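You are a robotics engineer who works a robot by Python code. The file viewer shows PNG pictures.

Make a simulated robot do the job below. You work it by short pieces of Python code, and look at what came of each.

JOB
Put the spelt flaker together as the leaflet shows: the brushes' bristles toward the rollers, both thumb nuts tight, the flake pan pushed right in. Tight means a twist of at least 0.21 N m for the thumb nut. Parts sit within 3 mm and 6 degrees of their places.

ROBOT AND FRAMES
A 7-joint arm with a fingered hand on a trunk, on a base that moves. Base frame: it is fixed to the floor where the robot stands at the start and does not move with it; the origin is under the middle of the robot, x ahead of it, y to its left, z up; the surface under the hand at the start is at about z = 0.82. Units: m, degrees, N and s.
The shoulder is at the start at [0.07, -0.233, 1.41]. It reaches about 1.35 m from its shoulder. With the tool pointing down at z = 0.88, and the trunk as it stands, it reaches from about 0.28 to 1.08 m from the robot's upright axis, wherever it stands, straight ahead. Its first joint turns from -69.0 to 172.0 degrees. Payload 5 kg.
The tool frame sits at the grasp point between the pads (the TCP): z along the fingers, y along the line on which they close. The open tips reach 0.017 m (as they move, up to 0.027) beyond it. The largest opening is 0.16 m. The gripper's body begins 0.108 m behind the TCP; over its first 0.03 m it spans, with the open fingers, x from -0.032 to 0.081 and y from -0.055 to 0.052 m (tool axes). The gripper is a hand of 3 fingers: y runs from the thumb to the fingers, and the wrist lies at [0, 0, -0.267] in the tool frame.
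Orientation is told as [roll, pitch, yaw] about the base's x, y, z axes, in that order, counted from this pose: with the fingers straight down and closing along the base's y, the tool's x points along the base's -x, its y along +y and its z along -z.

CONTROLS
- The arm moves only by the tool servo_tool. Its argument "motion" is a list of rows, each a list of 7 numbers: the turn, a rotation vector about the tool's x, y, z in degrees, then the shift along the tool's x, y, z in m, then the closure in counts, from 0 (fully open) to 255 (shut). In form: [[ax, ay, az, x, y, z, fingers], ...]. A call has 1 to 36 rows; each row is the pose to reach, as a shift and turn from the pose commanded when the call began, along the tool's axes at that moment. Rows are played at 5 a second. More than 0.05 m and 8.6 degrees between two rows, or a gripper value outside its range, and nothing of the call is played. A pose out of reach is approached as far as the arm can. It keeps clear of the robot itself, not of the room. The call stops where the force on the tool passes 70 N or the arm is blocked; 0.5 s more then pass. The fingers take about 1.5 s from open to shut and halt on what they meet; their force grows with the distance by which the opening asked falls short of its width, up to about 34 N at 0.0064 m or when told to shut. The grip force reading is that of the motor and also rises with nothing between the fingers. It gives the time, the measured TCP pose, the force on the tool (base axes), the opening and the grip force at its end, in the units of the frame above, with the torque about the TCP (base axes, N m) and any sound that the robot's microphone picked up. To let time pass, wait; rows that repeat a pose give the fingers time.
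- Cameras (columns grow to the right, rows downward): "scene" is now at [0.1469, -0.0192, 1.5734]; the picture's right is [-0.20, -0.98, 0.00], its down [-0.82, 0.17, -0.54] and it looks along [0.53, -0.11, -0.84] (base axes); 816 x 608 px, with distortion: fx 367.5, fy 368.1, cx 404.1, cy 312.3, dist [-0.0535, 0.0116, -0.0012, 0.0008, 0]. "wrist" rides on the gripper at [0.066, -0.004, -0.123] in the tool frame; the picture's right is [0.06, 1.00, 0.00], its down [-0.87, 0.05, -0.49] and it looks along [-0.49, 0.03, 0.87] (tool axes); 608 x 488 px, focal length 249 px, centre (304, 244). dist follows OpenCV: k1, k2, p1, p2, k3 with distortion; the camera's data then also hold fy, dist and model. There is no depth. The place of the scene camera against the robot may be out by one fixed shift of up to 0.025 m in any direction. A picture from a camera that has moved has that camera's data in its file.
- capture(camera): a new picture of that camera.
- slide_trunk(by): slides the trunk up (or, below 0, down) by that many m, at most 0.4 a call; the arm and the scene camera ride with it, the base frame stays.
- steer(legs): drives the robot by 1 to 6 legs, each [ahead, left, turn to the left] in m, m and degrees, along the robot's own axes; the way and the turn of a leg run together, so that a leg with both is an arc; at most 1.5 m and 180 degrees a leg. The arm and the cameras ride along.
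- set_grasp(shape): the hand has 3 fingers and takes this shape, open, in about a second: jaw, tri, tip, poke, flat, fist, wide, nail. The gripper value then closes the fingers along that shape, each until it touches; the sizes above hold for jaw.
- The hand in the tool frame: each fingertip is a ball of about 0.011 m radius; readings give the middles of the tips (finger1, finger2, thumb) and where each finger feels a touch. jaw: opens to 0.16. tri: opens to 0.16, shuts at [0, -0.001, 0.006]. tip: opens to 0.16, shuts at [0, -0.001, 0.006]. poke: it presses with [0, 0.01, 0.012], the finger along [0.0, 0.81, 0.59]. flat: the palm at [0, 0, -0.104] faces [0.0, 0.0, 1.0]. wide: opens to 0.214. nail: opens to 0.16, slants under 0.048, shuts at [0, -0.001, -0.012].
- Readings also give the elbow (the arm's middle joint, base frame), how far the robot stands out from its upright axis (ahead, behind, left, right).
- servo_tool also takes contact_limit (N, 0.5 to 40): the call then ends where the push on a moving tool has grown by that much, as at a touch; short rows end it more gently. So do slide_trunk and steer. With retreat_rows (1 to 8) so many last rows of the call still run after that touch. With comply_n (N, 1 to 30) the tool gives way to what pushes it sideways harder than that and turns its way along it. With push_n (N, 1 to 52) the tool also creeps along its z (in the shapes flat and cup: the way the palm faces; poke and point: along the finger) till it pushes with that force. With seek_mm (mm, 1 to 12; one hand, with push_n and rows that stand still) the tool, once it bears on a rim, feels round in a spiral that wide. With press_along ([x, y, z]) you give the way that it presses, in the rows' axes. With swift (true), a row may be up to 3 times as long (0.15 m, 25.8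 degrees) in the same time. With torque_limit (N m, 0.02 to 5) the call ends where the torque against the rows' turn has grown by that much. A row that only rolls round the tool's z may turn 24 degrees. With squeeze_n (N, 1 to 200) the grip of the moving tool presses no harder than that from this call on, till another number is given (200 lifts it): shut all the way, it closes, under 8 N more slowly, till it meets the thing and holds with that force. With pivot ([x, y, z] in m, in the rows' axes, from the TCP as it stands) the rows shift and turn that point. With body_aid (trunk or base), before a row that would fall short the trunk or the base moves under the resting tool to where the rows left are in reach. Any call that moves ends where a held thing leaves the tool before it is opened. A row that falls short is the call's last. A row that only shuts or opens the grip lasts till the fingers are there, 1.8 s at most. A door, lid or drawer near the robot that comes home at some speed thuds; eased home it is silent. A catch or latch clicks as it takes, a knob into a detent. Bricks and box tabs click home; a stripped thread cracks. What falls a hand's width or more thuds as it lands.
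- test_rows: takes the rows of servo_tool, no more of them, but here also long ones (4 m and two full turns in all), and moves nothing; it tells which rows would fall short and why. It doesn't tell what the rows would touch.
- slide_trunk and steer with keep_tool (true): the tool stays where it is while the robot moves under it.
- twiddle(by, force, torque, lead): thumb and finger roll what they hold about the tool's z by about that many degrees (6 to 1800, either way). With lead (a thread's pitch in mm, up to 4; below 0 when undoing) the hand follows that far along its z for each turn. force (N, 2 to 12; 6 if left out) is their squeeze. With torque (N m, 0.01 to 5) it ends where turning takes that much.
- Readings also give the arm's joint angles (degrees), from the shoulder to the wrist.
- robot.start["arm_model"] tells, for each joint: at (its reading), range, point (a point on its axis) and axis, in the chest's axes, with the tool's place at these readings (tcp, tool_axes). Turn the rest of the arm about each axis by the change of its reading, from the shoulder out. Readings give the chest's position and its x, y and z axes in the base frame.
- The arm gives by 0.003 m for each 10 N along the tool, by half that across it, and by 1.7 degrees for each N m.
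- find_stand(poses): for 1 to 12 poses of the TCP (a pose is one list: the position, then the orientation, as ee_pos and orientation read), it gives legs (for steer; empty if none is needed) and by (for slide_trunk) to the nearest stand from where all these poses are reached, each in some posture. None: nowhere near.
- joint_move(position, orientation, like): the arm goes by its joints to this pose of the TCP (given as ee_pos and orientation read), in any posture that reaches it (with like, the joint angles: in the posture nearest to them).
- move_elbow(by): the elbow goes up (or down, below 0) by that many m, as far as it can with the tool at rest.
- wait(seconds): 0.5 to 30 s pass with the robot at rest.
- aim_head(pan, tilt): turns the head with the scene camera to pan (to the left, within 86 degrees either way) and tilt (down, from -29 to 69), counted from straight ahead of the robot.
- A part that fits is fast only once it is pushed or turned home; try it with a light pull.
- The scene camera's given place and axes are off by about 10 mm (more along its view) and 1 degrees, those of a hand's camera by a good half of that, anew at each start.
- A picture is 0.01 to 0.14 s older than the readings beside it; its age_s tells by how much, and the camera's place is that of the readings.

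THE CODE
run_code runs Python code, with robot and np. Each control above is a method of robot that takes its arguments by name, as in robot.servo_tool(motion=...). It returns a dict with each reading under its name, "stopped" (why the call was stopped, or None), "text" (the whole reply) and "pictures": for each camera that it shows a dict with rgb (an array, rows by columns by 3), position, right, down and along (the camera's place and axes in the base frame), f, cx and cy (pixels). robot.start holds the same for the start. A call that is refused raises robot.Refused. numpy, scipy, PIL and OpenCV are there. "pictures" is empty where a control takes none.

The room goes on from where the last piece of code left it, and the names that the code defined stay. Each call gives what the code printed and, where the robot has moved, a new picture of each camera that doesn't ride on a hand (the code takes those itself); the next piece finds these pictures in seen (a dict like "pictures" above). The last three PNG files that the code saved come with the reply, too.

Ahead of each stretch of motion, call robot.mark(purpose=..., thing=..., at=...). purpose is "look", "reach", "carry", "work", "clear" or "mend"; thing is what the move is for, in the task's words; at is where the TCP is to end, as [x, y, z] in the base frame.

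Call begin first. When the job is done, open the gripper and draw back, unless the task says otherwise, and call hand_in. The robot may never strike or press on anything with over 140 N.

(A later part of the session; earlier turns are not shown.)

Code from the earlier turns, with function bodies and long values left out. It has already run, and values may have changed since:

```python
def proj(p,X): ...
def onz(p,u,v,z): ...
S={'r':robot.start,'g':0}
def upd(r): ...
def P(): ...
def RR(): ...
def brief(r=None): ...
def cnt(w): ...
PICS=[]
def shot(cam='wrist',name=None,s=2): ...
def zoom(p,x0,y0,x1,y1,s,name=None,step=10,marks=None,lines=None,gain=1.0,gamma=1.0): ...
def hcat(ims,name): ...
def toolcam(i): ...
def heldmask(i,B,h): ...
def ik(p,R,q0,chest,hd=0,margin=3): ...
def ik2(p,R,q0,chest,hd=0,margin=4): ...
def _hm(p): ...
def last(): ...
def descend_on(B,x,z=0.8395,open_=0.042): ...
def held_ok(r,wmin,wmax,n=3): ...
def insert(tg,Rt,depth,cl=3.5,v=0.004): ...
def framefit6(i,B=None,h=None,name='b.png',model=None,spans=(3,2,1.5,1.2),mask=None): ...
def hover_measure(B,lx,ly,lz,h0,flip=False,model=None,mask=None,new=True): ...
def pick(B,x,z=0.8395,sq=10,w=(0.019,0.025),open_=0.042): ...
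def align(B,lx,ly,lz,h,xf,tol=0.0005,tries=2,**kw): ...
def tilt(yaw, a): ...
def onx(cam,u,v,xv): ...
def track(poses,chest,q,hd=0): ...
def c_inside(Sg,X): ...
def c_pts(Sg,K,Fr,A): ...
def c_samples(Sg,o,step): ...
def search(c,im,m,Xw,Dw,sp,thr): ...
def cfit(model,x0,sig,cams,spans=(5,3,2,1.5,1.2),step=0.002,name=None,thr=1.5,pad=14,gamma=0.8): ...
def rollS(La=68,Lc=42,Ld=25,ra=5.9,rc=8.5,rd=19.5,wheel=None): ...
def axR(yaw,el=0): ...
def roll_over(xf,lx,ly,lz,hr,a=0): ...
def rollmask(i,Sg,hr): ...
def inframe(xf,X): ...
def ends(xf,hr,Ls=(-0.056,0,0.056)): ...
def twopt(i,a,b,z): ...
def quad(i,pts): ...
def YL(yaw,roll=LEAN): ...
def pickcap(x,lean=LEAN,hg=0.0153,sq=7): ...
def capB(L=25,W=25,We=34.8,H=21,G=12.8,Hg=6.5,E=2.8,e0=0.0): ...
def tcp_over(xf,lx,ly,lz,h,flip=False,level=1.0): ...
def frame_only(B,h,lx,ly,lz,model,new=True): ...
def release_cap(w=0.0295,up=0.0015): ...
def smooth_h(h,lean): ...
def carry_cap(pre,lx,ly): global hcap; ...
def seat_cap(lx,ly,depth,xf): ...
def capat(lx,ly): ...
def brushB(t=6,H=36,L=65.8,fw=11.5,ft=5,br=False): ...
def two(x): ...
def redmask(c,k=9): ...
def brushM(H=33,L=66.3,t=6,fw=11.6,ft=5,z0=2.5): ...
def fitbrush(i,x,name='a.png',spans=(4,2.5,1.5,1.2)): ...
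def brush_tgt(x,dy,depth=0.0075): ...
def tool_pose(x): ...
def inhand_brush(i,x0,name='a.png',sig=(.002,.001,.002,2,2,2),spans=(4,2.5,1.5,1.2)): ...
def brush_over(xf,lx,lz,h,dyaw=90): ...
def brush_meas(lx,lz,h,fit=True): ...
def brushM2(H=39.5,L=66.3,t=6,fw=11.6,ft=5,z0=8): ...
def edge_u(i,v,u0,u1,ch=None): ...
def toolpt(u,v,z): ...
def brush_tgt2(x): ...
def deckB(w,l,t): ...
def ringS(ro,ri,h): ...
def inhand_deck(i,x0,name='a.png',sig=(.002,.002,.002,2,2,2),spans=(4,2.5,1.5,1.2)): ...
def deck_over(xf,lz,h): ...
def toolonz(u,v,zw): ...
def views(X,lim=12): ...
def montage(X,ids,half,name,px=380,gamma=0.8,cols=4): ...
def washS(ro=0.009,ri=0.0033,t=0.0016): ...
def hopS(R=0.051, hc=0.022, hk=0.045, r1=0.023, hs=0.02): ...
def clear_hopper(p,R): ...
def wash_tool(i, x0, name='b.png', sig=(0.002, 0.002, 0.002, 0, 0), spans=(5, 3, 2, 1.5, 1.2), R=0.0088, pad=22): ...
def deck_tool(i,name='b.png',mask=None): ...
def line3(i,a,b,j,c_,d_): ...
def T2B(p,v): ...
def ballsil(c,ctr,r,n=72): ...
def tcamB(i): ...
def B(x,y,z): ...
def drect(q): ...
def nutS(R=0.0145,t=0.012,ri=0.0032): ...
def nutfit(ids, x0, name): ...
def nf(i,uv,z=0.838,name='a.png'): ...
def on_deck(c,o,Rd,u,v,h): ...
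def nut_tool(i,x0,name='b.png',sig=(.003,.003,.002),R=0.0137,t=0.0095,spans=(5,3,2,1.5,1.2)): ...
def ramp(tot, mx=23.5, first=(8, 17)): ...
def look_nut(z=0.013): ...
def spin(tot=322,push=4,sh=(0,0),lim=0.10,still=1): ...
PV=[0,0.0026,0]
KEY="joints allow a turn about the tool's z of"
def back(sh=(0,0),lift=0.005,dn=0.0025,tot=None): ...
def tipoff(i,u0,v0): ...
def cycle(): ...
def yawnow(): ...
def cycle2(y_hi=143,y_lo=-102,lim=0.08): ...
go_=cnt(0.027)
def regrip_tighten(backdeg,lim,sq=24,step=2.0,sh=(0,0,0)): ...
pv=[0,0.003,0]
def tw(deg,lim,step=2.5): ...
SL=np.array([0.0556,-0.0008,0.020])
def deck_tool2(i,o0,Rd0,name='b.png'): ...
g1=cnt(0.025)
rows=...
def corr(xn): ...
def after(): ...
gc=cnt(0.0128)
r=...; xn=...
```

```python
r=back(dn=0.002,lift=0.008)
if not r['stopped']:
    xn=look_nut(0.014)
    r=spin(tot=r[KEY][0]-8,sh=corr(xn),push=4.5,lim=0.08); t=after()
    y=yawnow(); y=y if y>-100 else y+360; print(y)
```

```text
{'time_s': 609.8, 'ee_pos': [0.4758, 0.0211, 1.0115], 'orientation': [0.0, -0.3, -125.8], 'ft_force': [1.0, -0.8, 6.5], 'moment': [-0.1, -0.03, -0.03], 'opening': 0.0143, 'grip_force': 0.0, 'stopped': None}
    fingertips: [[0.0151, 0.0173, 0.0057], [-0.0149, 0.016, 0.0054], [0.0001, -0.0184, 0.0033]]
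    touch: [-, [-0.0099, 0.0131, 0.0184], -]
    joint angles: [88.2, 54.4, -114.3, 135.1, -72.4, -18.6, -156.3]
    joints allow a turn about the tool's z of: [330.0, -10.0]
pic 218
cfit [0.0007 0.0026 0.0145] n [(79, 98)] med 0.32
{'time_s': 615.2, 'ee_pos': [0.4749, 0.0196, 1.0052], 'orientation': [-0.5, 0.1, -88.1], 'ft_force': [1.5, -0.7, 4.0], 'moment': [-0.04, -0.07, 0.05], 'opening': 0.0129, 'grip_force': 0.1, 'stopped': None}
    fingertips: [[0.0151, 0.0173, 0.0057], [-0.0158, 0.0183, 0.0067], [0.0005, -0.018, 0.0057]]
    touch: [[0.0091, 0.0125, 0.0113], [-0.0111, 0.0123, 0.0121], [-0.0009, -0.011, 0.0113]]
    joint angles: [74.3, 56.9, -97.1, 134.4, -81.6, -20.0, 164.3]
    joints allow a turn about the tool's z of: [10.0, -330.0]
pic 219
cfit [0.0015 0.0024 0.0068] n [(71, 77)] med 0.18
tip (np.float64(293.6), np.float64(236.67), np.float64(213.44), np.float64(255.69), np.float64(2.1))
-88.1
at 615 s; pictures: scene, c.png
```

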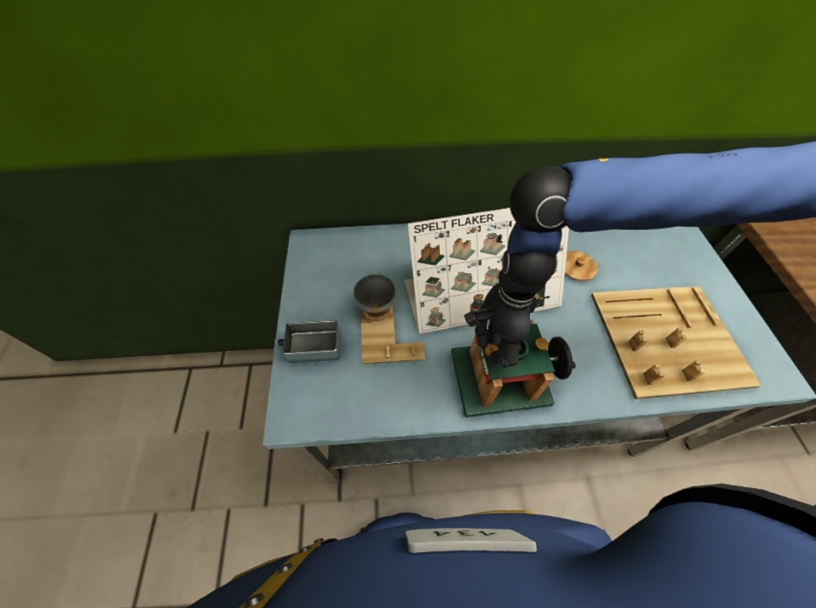

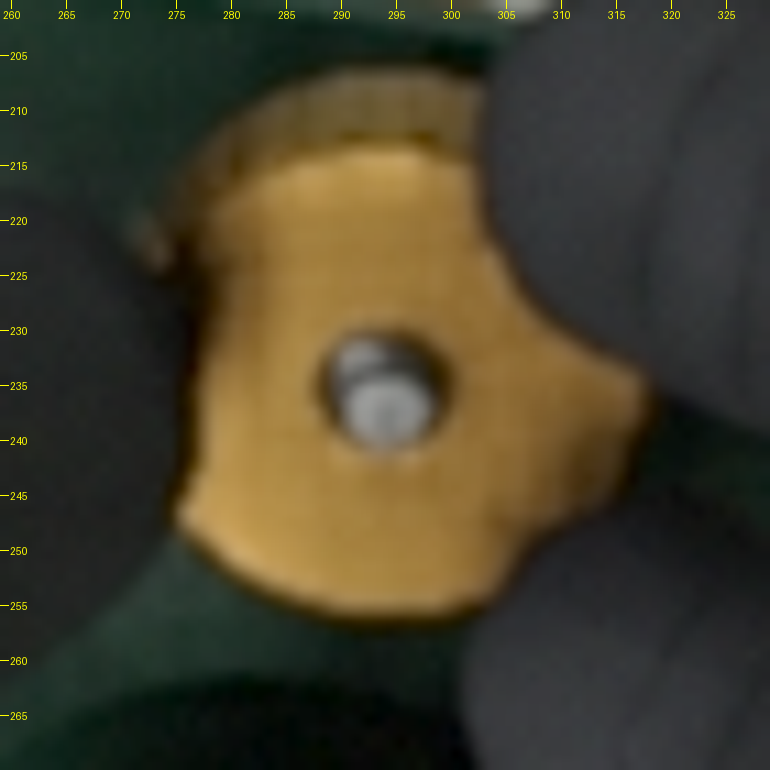

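```python
rows=[[0,0,0,0,0,-0.004,go_],[0,0,-8,0.0005,-0.0003,-0.005,go_],[0,0,-22,0.0005,-0.0003,-0.005,go_],[0,0,-34,0.0005,-0.0003,-0.005,go_],[0,0,-40,0.0005,-0.0003,-0.002,go_]]
r=upd(robot.servo_tool(motion=rows,pivot=PV,squeeze_n=24)); S['g']=go_; brief(r)
p=shot('wrist','a.png'); i=len(PICS)-1
xn=nut_tool(i,[0,0.003,0.012],name='c.png')
o,Rd=deck_tool(i,name='b.png'); print(np.round((o+Rd@SL)*1000,1))
```

```text
{'time_s': 616.7, 'ee_pos': [0.4756, 0.0172, 1.0057], 'orientation': [-0.3, 0.0, -47.7], 'ft_force': [-0.6, -0.1, -0.4], 'moment': [0.01, 0.0, -0.02], 'opening': 0.0291, 'grip_force': 0.1, 'stopped': None}
    fingertips: [[0.0147, 0.0254, 0.0057], [-0.0143, 0.0244, 0.0058], [-0.0003, -0.0252, 0.0039]]
    joint angles: [88.6, 54.8, -114.8, 135.1, -72.0, -18.7, 125.0]
    joints allow a turn about the tool's z of: [50.0, -290.0]
pic 220
cfit [0.0008 0.0017 0.0091] n [(124, 142)] med 0.26
fit [-0.0382 -0.0387  0.0286 -0.1042 -0.0414 -0.2343] n [(117, 145)] med 0.12
[-0.5  2.   8.3]
at 617 s; pictures: scene, a.png, c.png, b.png
```

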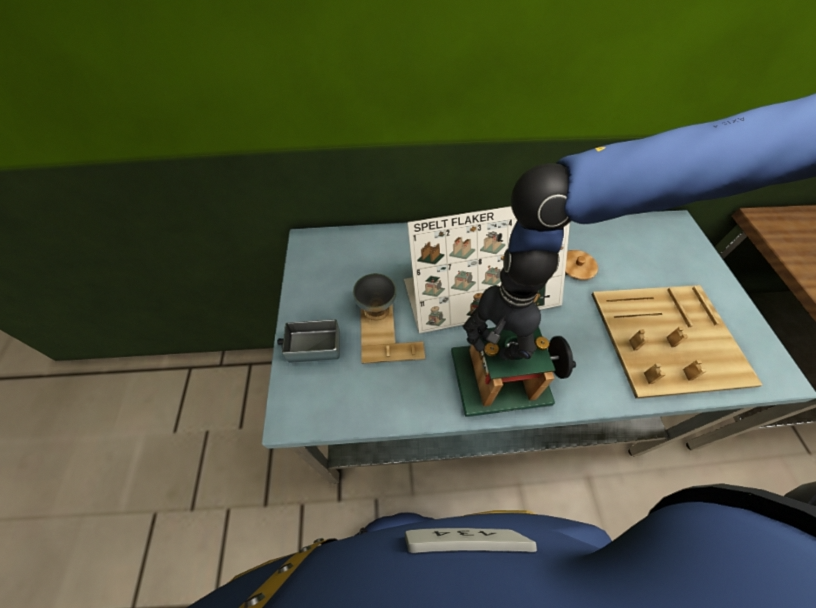

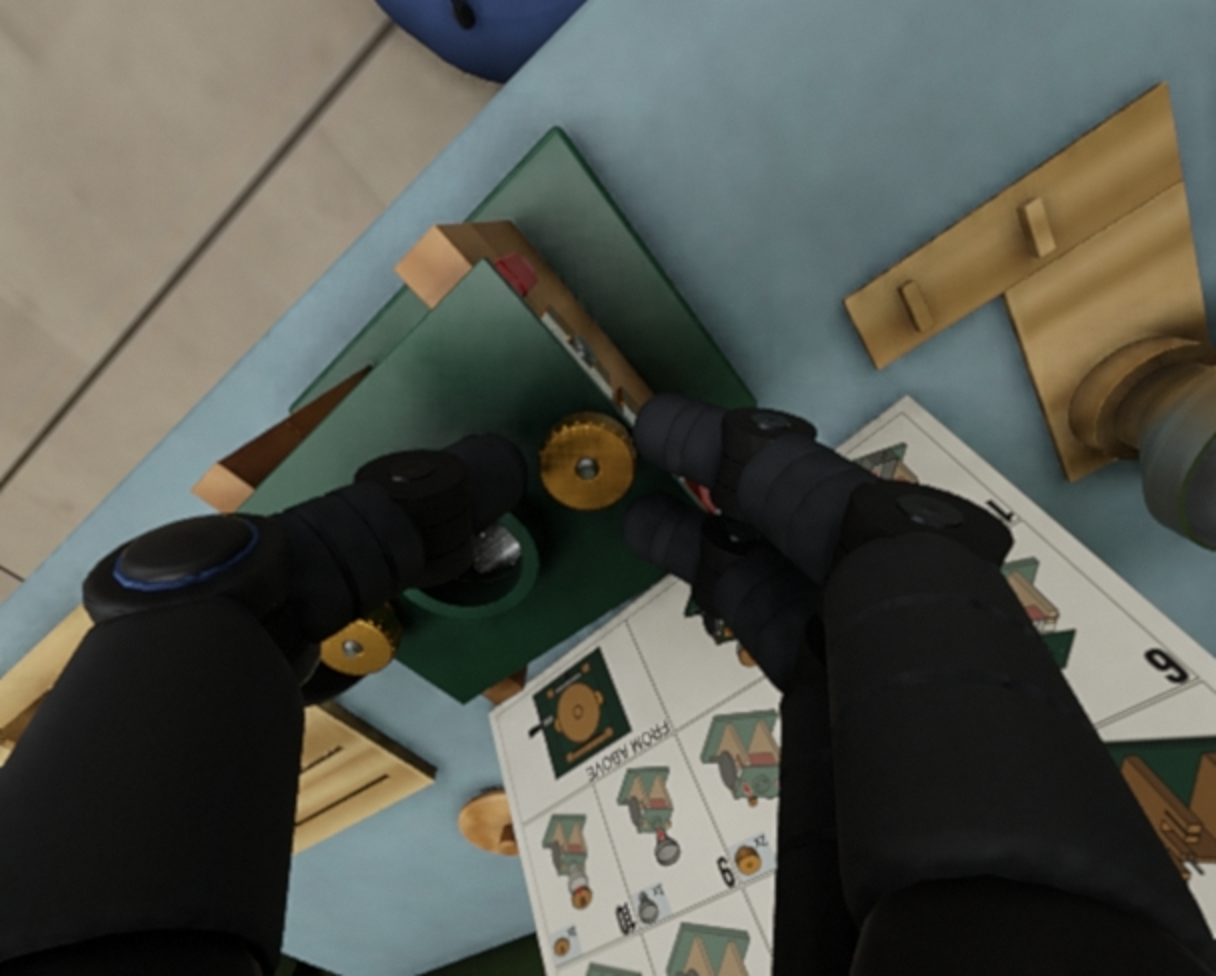

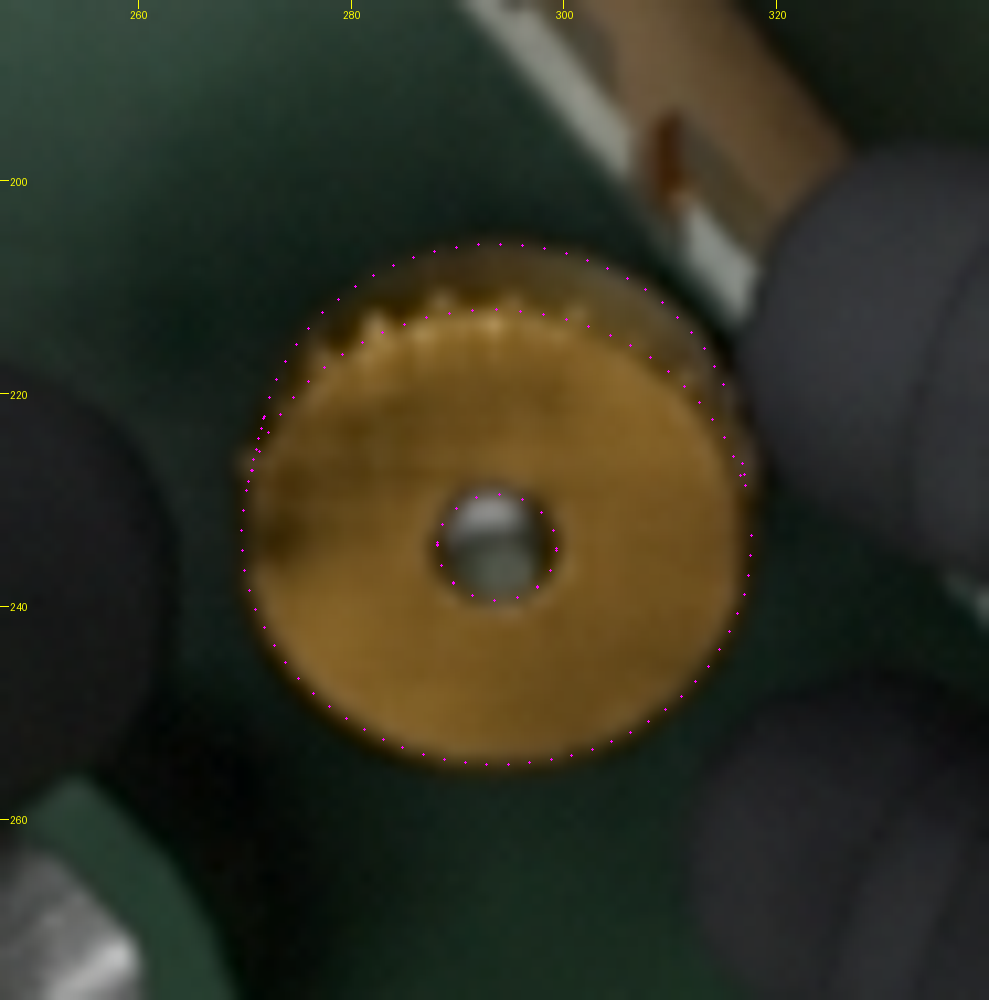

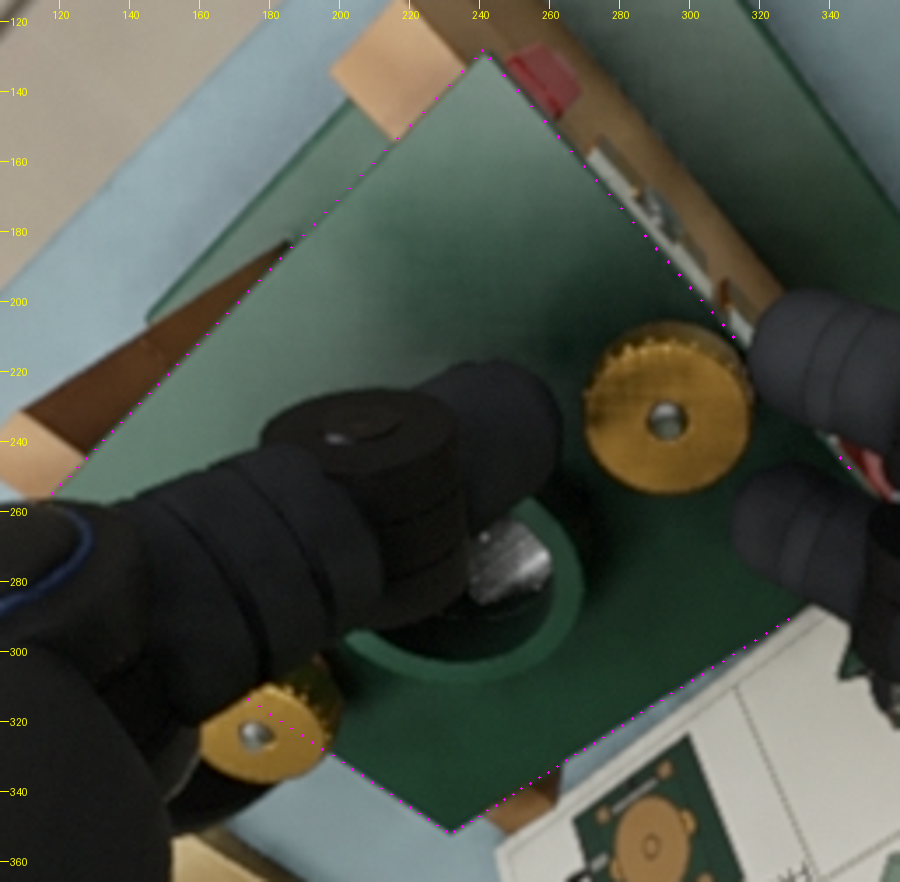

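```python
r=upd(robot.servo_tool(motion=[[0,0,0,-0.0004,-0.001,d,go_] for d in (0.003,0.0065,0.0085,0.0093)],contact_limit=4)); brief(r)
if not r['stopped']:
    r=upd(robot.servo_tool(motion=[[0,0,0,0,0,0,255]]*3,squeeze_n=24)); S['g']=255; brief(r)
    shot('wrist'); y0=yawnow()
    T=tw(45,0.30-max(0,r['moment'][2]),step=2.5); print('turned',y0-yawnow())
    shot('wrist'); i=len(PICS)-1
    hcat([zoom(PICS[k],262,203,332,273,11,None,gain=1.6,gamma=0.7,step=5) for k in (i-1,i)],'a.png')
```

```text
{'time_s': 617.8, 'ee_pos': [0.4737, 0.017, 0.9971], 'orientation': [-0.3, 0.2, -47.9], 'ft_force': [0.1, 0.5, 0.4], 'moment': [-0.03, -0.02, 0.0], 'opening': 0.0291, 'grip_force': 0.0, 'stopped': None}
    fingertips: [[0.0147, 0.0254, 0.0057], [-0.0143, 0.0244, 0.0058], [-0.0003, -0.0252, 0.0039]]
    joint angles: [87.5, 54.8, -115.0, 134.5, -71.4, -19.6, 124.6]
    joints allow a turn about the tool's z of: [50.0, -290.0]
{'time_s': 619.3, 'ee_pos': [0.4737, 0.0171, 0.9968], 'orientation': [-0.3, 0.2, -48.0], 'ft_force': [0.5, 0.6, -1.3], 'moment': [-0.03, -0.01, -0.04], 'opening': 0.0201, 'grip_force': 16.8, 'stopped': None}
    mean force: [0.35, 0.67, 0.21]
    fingertips: [[0.0154, 0.0172, 0.0061], [-0.0144, 0.0202, 0.0063], [0.0004, -0.0189, 0.0041]]
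    touch: [[0.009, 0.0118, 0.0053], [-0.0104, 0.0151, 0.0059], [-0.0017, -0.0116, 0.0037]]
    joint angles: [87.5, 54.8, -115.0, 134.5, -71.4, -19.7, 124.6]
    joints allow a turn about the tool's z of: [50.0, -290.0]
pic 221
{'time_s': 623.2, 'ee_pos': [0.4732, 0.0204, 0.9963], 'orientation': [-0.1, 0.2, -92.7], 'ft_force': [0.0, 4.9, -1.2], 'moment': [0.02, -0.02, 0.11], 'opening': 0.0201, 'grip_force': 23.6, 'stopped': None}
    fingertips: [[0.0152, 0.0158, 0.0051], [-0.0144, 0.0202, 0.0063], [0.0003, -0.0191, 0.0028]]
    touch: [[0.0086, 0.0104, 0.0051], [-0.0097, 0.0139, 0.006], [-0.0011, -0.01, 0.0031]]
    joint angles: [86.7, 54.9, -114.0, 134.6, -71.7, -19.9, 169.4]
    joints allow a turn about the tool's z of: [0.0, -340.0]
nut torque 0.09531633698385245 None
turned 44.7
pic 222
at 623 s; pictures: scene, a.png
```

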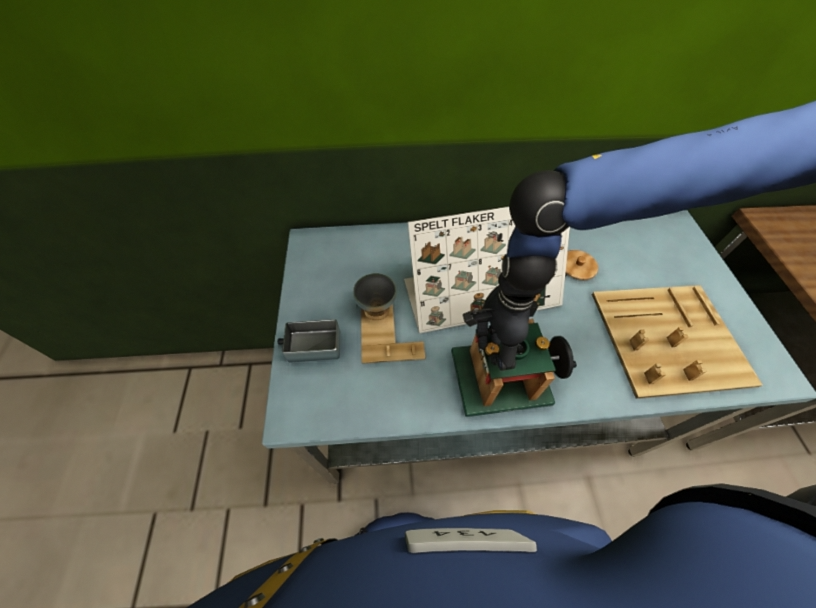

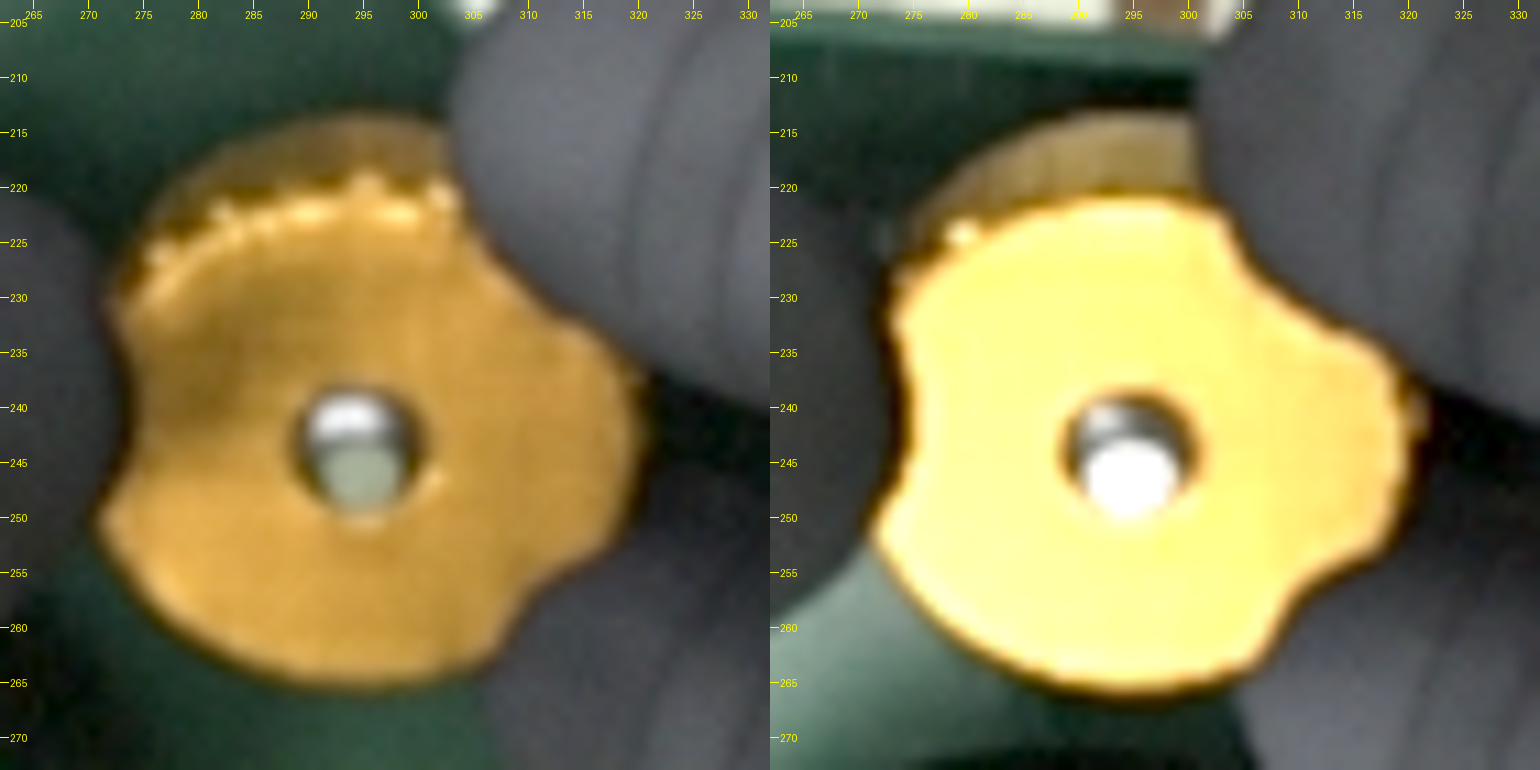

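```python
def regrip2(backdeg,lim=0.30):
    rows=[[0,0,0,0,0,0,go_],[0,0,-8,0,0,0,go_]]+[[0,0,-a,0,0,0,go_] for a in (backdeg*0.58,backdeg-6,backdeg)]
    r=upd(robot.servo_tool(motion=rows,pivot=pv)); brief(r)
    if r['stopped']: return
    shot('wrist'); i=len(PICS)-1; xn=nut_tool(i,[0,0.003,0.001],name=None)
    c=toolcam(i); u,v=np.ravel(proj(c,xn)); print('nut px',u,v)
    dz=float(np.clip(P()[2]-0.9962,-0.002,0.003)); dz=dz if abs(dz)>0.001 else 0
    r=upd(robot.servo_tool(motion=[[0,0,0,0,0,dz,go_]]*(1 if dz else 0)+[[0,0,0,0,0,dz,255]]*2)); S['g']=255; brief(r)
    shot('wrist'); y0=yawnow()
    T=tw(backdeg,lim,step=2.5); print('turned',y0-yawnow())
    shot('wrist'); i=len(PICS)-1
    hcat([zoom(PICS[k],262,203,332,273,11,None,gain=1.2,gamma=0.8,step=5) for k in (i-1,i)],'a.png')
regrip2(45)
```

```text
{'time_s': 626.1, 'ee_pos': [0.4752, 0.0186, 0.9964], 'orientation': [-0.3, 0.6, -47.9], 'ft_force': [-0.6, 0.0, 0.2], 'moment': [-0.01, 0.0, 0.0], 'opening': 0.0263, 'grip_force': 0.1, 'stopped': None}
    fingertips: [[0.0152, 0.0197, 0.0055], [-0.0155, 0.0227, 0.0058], [0.0004, -0.0221, 0.0033]]
    touch: [[0.009, 0.0119, 0.0046], -, [0.0008, -0.0111, 0.0031]]
    joint angles: [87.2, 55.1, -114.4, 134.3, -71.5, -19.2, 124.1]
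    joints allow a turn about the tool's z of: [50.0, -290.0]
pic 223
cfit [ 0.0011  0.0022 -0.0013] n [(85, 95)] med 0.16
nut px 294.3029994380986 242.80823464206085
{'time_s': 627.0, 'ee_pos': [0.475, 0.0159, 0.9963], 'orientation': [-0.3, 0.4, -48.0], 'ft_force': [1.1, -0.8, 0.3], 'moment': [0.02, -0.06, -0.02], 'opening': 0.0201, 'grip_force': 14.5, 'stopped': None}
    mean force: [0.21, -0.41, 0.27]
    fingertips: [[0.0153, 0.0186, 0.0056], [-0.015, 0.0195, 0.0063], [0.0003, -0.0198, 0.0048]]
    touch: [[0.0103, 0.013, 0.0066], [-0.0085, 0.0145, 0.0059], [0.0007, -0.0103, 0.0043]]
    joint angles: [87.2, 55.1, -114.4, 134.3, -71.5, -19.2, 124.2]
    joints allow a turn about the tool's z of: [50.0, -290.0]
pic 224
{'time_s': 631.8, 'ee_pos': [0.4732, 0.0197, 0.9958], 'orientation': [-0.2, 0.1, -92.3], 'ft_force': [-0.4, 5.2, 0.1], 'moment': [-0.02, -0.02, 0.23], 'opening': 0.0182, 'grip_force': 24.2, 'stopped': None}
    fingertips: [[0.0146, 0.0154, 0.0051], [-0.015, 0.0195, 0.0063], [0.0002, -0.0193, 0.0041]]
    touch: [[0.0087, 0.0121, 0.0049], [-0.0106, 0.0144, 0.0061], [-0.0003, -0.0097, 0.0047]]
    joint angles: [85.9, 55.0, -113.3, 134.4, -72.1, -20.1, 168.9]
    joints allow a turn about the tool's z of: [0.0, -340.0]
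nut torque 0.21446080913877988 None
turned 44.3
pic 225
at 632 s; pictures: scene, a.png
```

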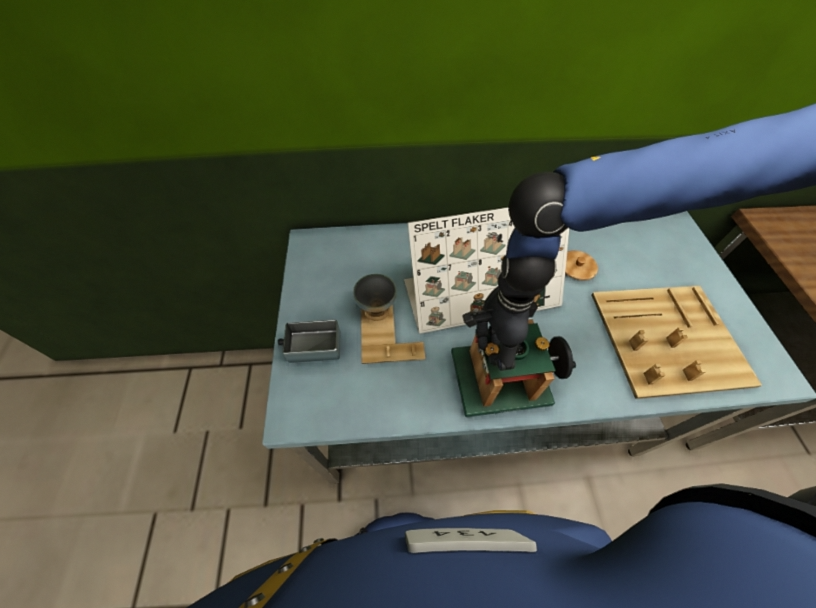

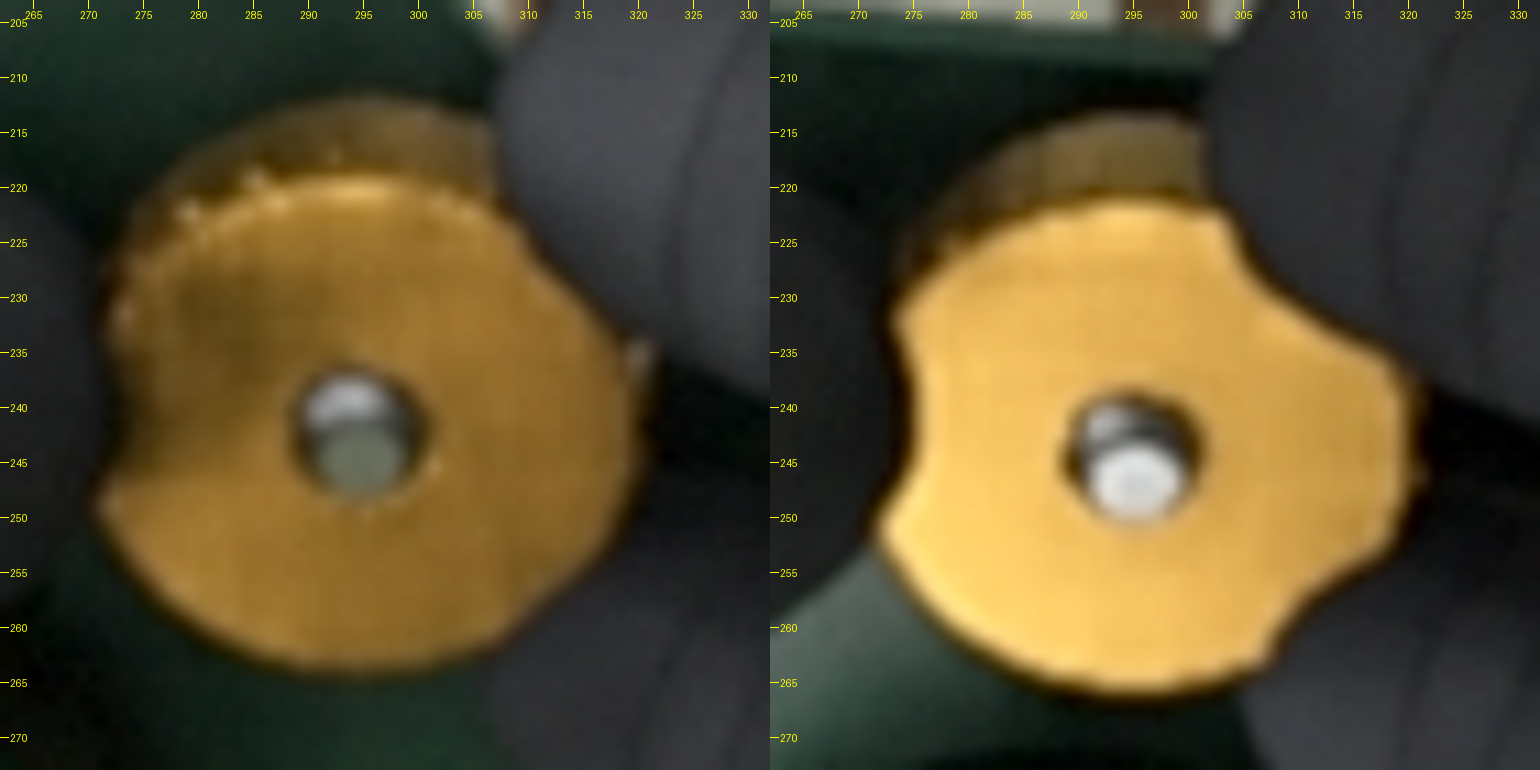

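```python
go_=cnt(0.031)
regrip2(43,0.30)
```

```text
{'time_s': 634.8, 'ee_pos': [0.474, 0.0166, 0.9974], 'orientation': [0.0, 0.2, -49.7], 'ft_force': [0.4, -0.9, 0.8], 'moment': [0.02, 0.03, 0.01], 'opening': 0.0316, 'grip_force': 0.1, 'stopped': None}
    fingertips: [[0.0148, 0.0259, 0.0057], [-0.0149, 0.0259, 0.0063], [0.0002, -0.026, 0.0055]]
    joint angles: [86.5, 55.2, -113.8, 134.5, -71.8, -20.0, 126.1]
    joints allow a turn about the tool's z of: [40.0, -290.0]
pic 226
cfit [ 0.0006  0.002  -0.0006] n [(116, 134)] med 0.24
nut px 293.8625146117912 242.95738682350046
{'time_s': 636.2, 'ee_pos': [0.4737, 0.0169, 0.995], 'orientation': [-0.1, 0.2, -50.0], 'ft_force': [-0.6, -0.5, 0.1], 'moment': [0.02, -0.06, -0.05], 'opening': 0.018, 'grip_force': 21.9, 'stopped': None}
    mean force: [-0.14, -0.01, 0.78]
    fingertips: [[0.0156, 0.0172, 0.0066], [-0.0148, 0.0192, 0.006], [0.0001, -0.0193, 0.0039]]
    touch: [[0.0098, 0.0115, 0.0057], [-0.0107, 0.0133, 0.0061], [-0.0014, -0.0107, 0.0034]]
    joint angles: [86.3, 55.2, -113.8, 134.4, -71.7, -20.1, 126.2]
    joints allow a turn about the tool's z of: [40.0, -290.0]
pic 227
{'time_s': 641.6, 'ee_pos': [0.472, 0.0213, 0.9951], 'orientation': [-0.3, 0.3, -91.8], 'ft_force': [-0.2, 8.9, -0.4], 'moment': [-0.01, -0.04, 0.23], 'opening': 0.0146, 'grip_force': 23.9, 'stopped': None}
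    fingertips: [[0.0157, 0.0082, 0.0024], [-0.015, 0.0194, 0.0058], [0.0008, -0.0157, 0.0031]]
    touch: [[0.0106, 0.0084, 0.0026], [-0.0116, 0.0153, 0.0065], [-0.001, -0.0094, 0.0034]]
    joint angles: [85.9, 55.1, -113.1, 134.6, -72.1, -19.9, 168.4]
    joints allow a turn about the tool's z of: [0.0, -340.0]
nut torque 0.20333234741833273 None
turned 41.8
pic 228
at 642 s; pictures: scene, a.png
```

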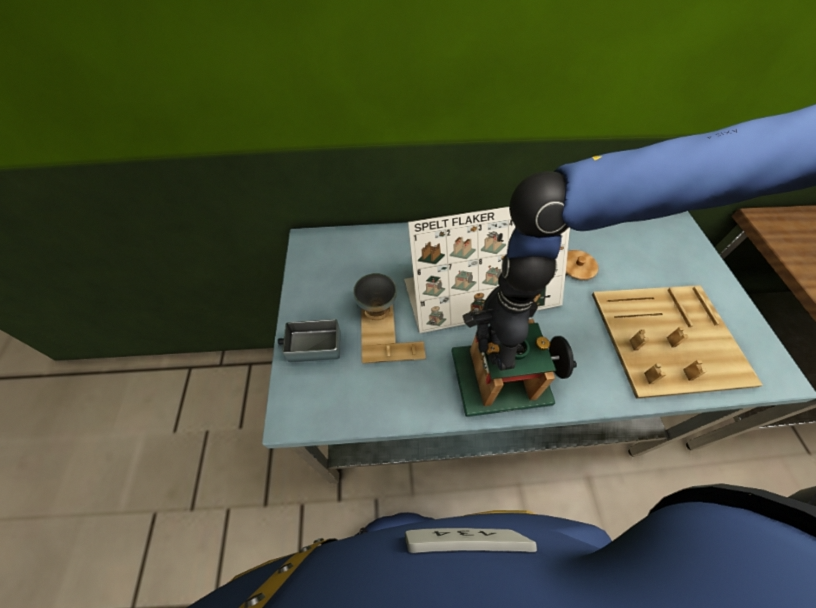

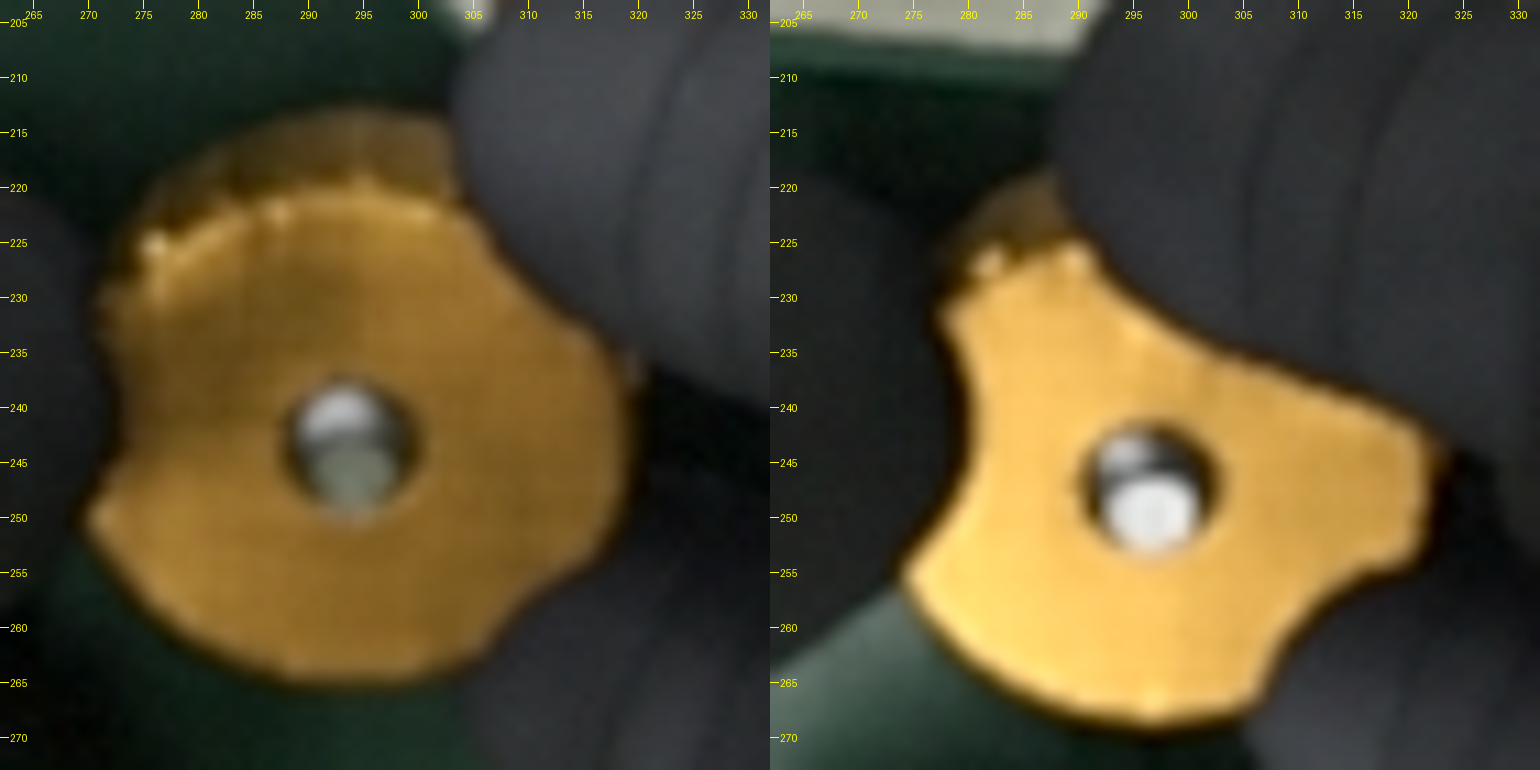

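```python
bd=42
rows=[[0,0,0,0,0,0,go_],[0,0,-8,-0.0005,0,0,go_]]+[[0,0,-a,-0.0005,0,0,go_] for a in (bd*0.58,bd-6,bd)]
r=upd(robot.servo_tool(motion=rows,pivot=pv,squeeze_n=32)); S['g']=go_; brief(r)
shot('wrist'); i=len(PICS)-1; xn=nut_tool(i,[0,0.003,0.000],name='c.png')
o,Rd=deck_tool(i,name=None); st=o+Rd@(SL*[1,1,0.83]); print(np.round(st*1000,1))
c=toolcam(i); u,v=np.ravel(proj(c,xn)); print('nut px',u,v,np.round(onz(c,u,v,st[2])*1000,1))
```

```text
{'time_s': 645.2, 'ee_pos': [0.4742, 0.0175, 0.9953], 'orientation': [-0.3, 0.4, -50.3], 'ft_force': [-0.2, 0.9, 1.0], 'moment': [-0.04, -0.03, 0.02], 'opening': 0.0309, 'grip_force': 0.1, 'stopped': None}
    fingertips: [[0.0156, 0.0275, 0.0065], [-0.0146, 0.0267, 0.006], [-0.0002, -0.0269, 0.0054]]
    joint angles: [87.0, 55.1, -113.9, 134.5, -72.0, -19.2, 126.9]
    joints allow a turn about the tool's z of: [40.0, -300.0]
pic 229
cfit [ 0.001   0.0022 -0.0026] n [(102, 120)] med 0.22
fit [-0.0404 -0.0357  0.0179  0.0018 -0.395   0.4659] n [(117, 139)] med 0.14
[-1.   3.8  1.6]
nut px 294.2486202289295 244.22260121792118 [-1.4  2.3  1.6]
at 646 s; pictures: scene, c.png
```

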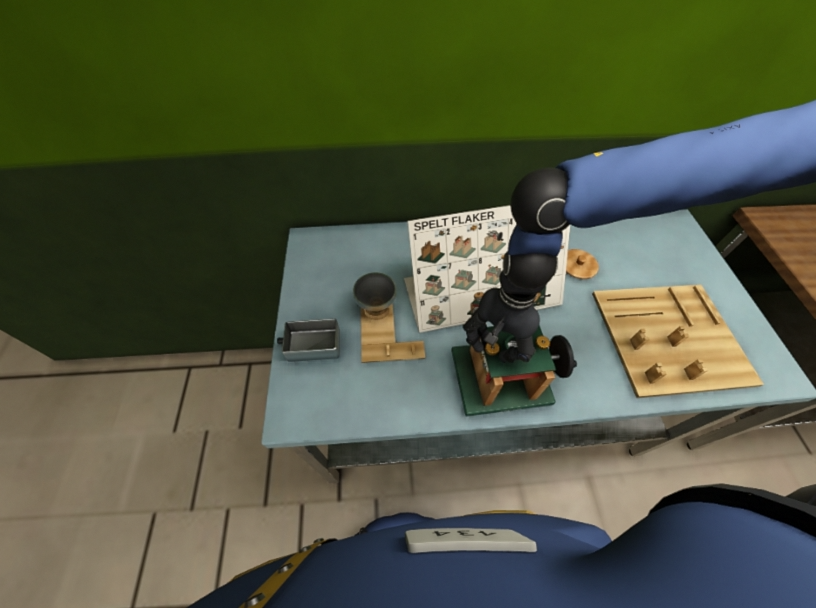

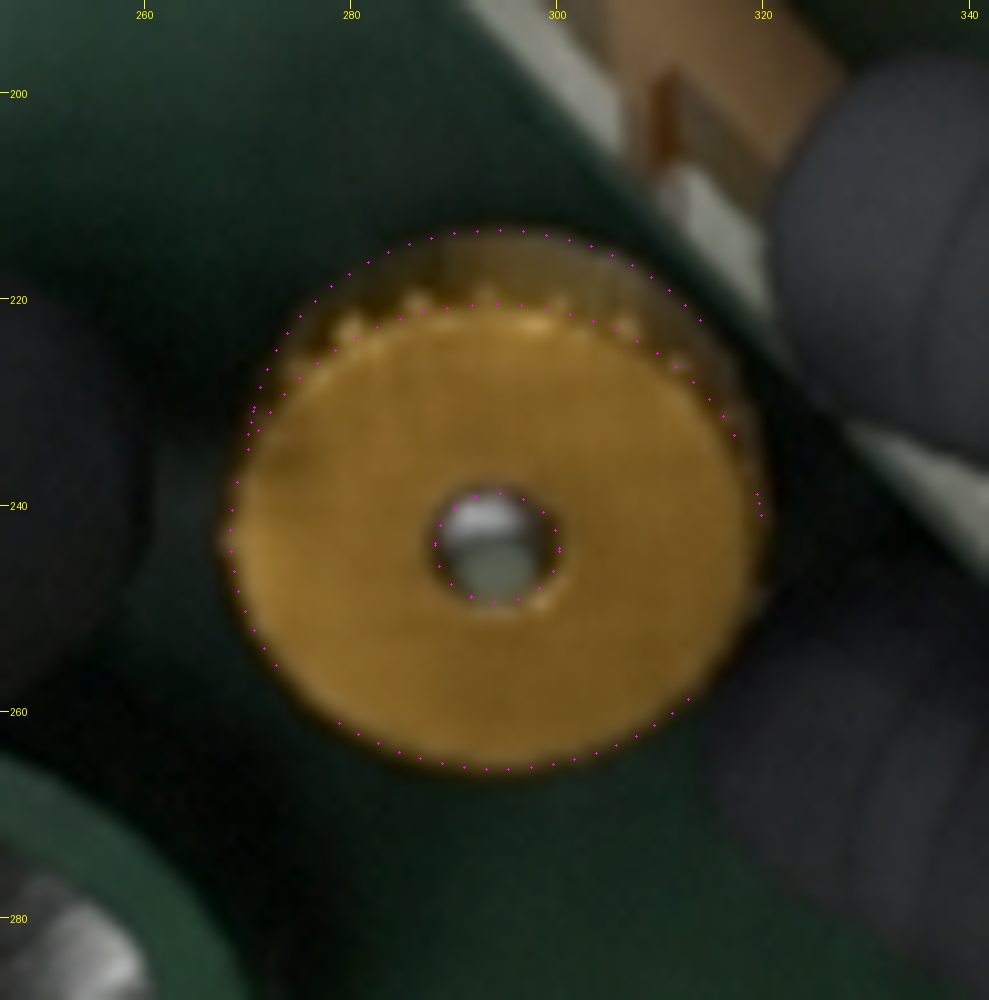

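```python
sh=(-0.0016,-0.0006,-0.0007)
r=upd(robot.servo_tool(motion=[[0,0,0,*sh,go_]]+[[0,0,0,*sh,255]]*3)); S['g']=255; brief(r)
shot('wrist'); y0=yawnow(); pv=[0,0.0028,0]
r=upd(robot.servo_tool(motion=[[0,0,a,-0.001*min(1,a/20),0,0,255] for a in np.arange(2.5,40.1,2.5)],pivot=pv,torque_limit=0.31)); brief(r)
F=np.array(r['ft_force']); print('nut torque',r['moment'][2]-np.cross(RR()@np.array(pv),F)[2],r.get('sound'),'turned',y0-yawnow())
shot('wrist'); i=len(PICS)-1
hcat([zoom(PICS[k],262,203,332,273,11,None,gain=1.2,gamma=0.8,step=5) for k in (i-1,i)],'a.png')
```

```text
{'time_s': 649.6, 'ee_pos': [0.4738, 0.0164, 0.9943], 'orientation': [-0.3, 0.4, -50.4], 'ft_force': [-2.2, 0.5, 0.0], 'moment': [0.0, 0.0, 0.0], 'opening': 0.0171, 'grip_force': 31.9, 'stopped': None}
    mean force: [-1.57, 0.64, 0.03]
    fingertips: [[0.0146, 0.0192, 0.0058], [-0.0156, 0.0188, 0.006], [-0.0009, -0.0184, 0.0041]]
    touch: [[0.0104, 0.0142, 0.0058], [-0.0097, 0.0117, 0.0057], [0.0002, -0.0096, 0.0039]]
    joint angles: [87.0, 55.4, -113.9, 134.5, -72.0, -19.2, 126.7]
    joints allow a turn about the tool's z of: [40.0, -290.0]
pic 230
{'time_s': 654.5, 'ee_pos': [0.4726, 0.0175, 0.9948], 'orientation': [-0.3, 0.3, -90.1], 'ft_force': [-2.9, 10.0, -0.6], 'moment': [0.04, -0.02, 0.25], 'opening': 0.0169, 'grip_force': 31.3, 'stopped': None}
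    fingertips: [[0.0153, 0.0185, 0.0057], [-0.0156, 0.0188, 0.006], [-0.0009, -0.0184, 0.0041]]
    touch: [[0.0089, 0.014, 0.0062], [-0.0115, 0.0136, 0.006], [-0.001, -0.0102, 0.0033]]
    joint angles: [85.6, 55.6, -112.8, 134.3, -72.0, -19.8, 165.8]
    joints allow a turn about the tool's z of: [0.0, -330.0]
nut torque 0.2220143743831779 None turned 39.699999999999996
pic 231
at 654 s; pictures: scene, a.png
```

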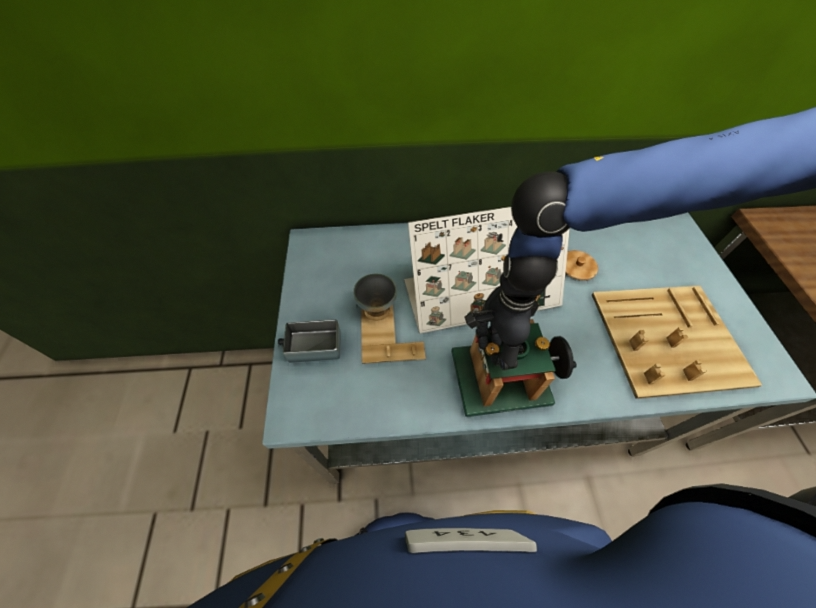

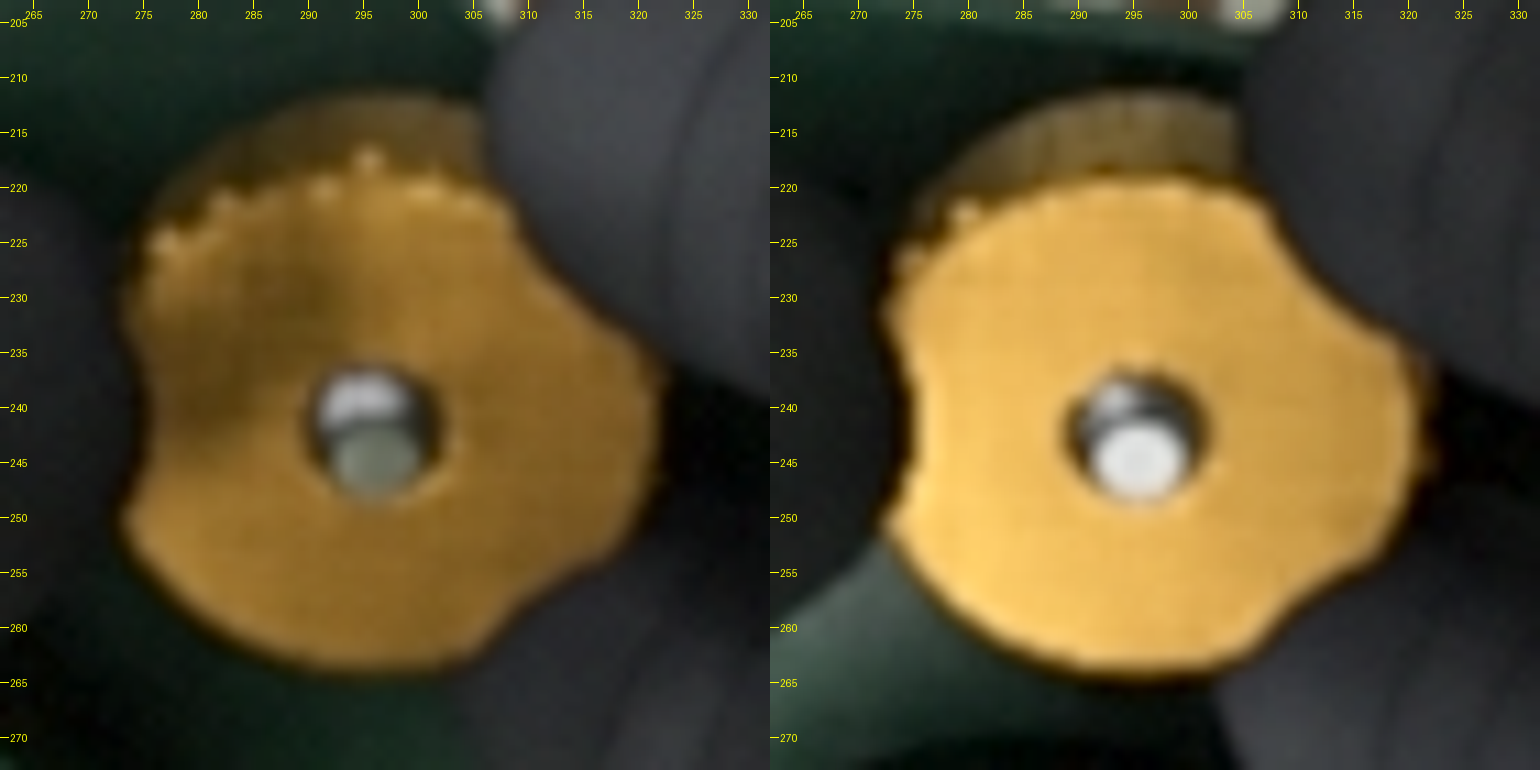

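```python
Ms=[];Fs=[]
for k in range(4):
    r=upd(robot.wait(seconds=0.5)); Ms.append(r['moment']); Fs.append(r['ft_force'])
print(Ms,Fs); print(np.mean(Ms,0),np.mean(Fs,0), np.mean(Ms,0)[2]-np.cross(RR()@np.array(pv),np.mean(Fs,0))[2])
```

```text
[[0.06, -0.05, 0.23], [0.06, 0.0, 0.21], [0.04, -0.03, 0.27], [0.07, 0.01, 0.28]] [[-3.6, 9.1, 0.6], [-2.4, 9.0, 1.1], [-2.3, 9.0, 0.5], [-3.7, 9.2, 0.5]]
[ 0.0575 -0.0175  0.2475] [-3.     9.075  0.675] 0.2220901074771631
at 656 s; pictures: scene
```

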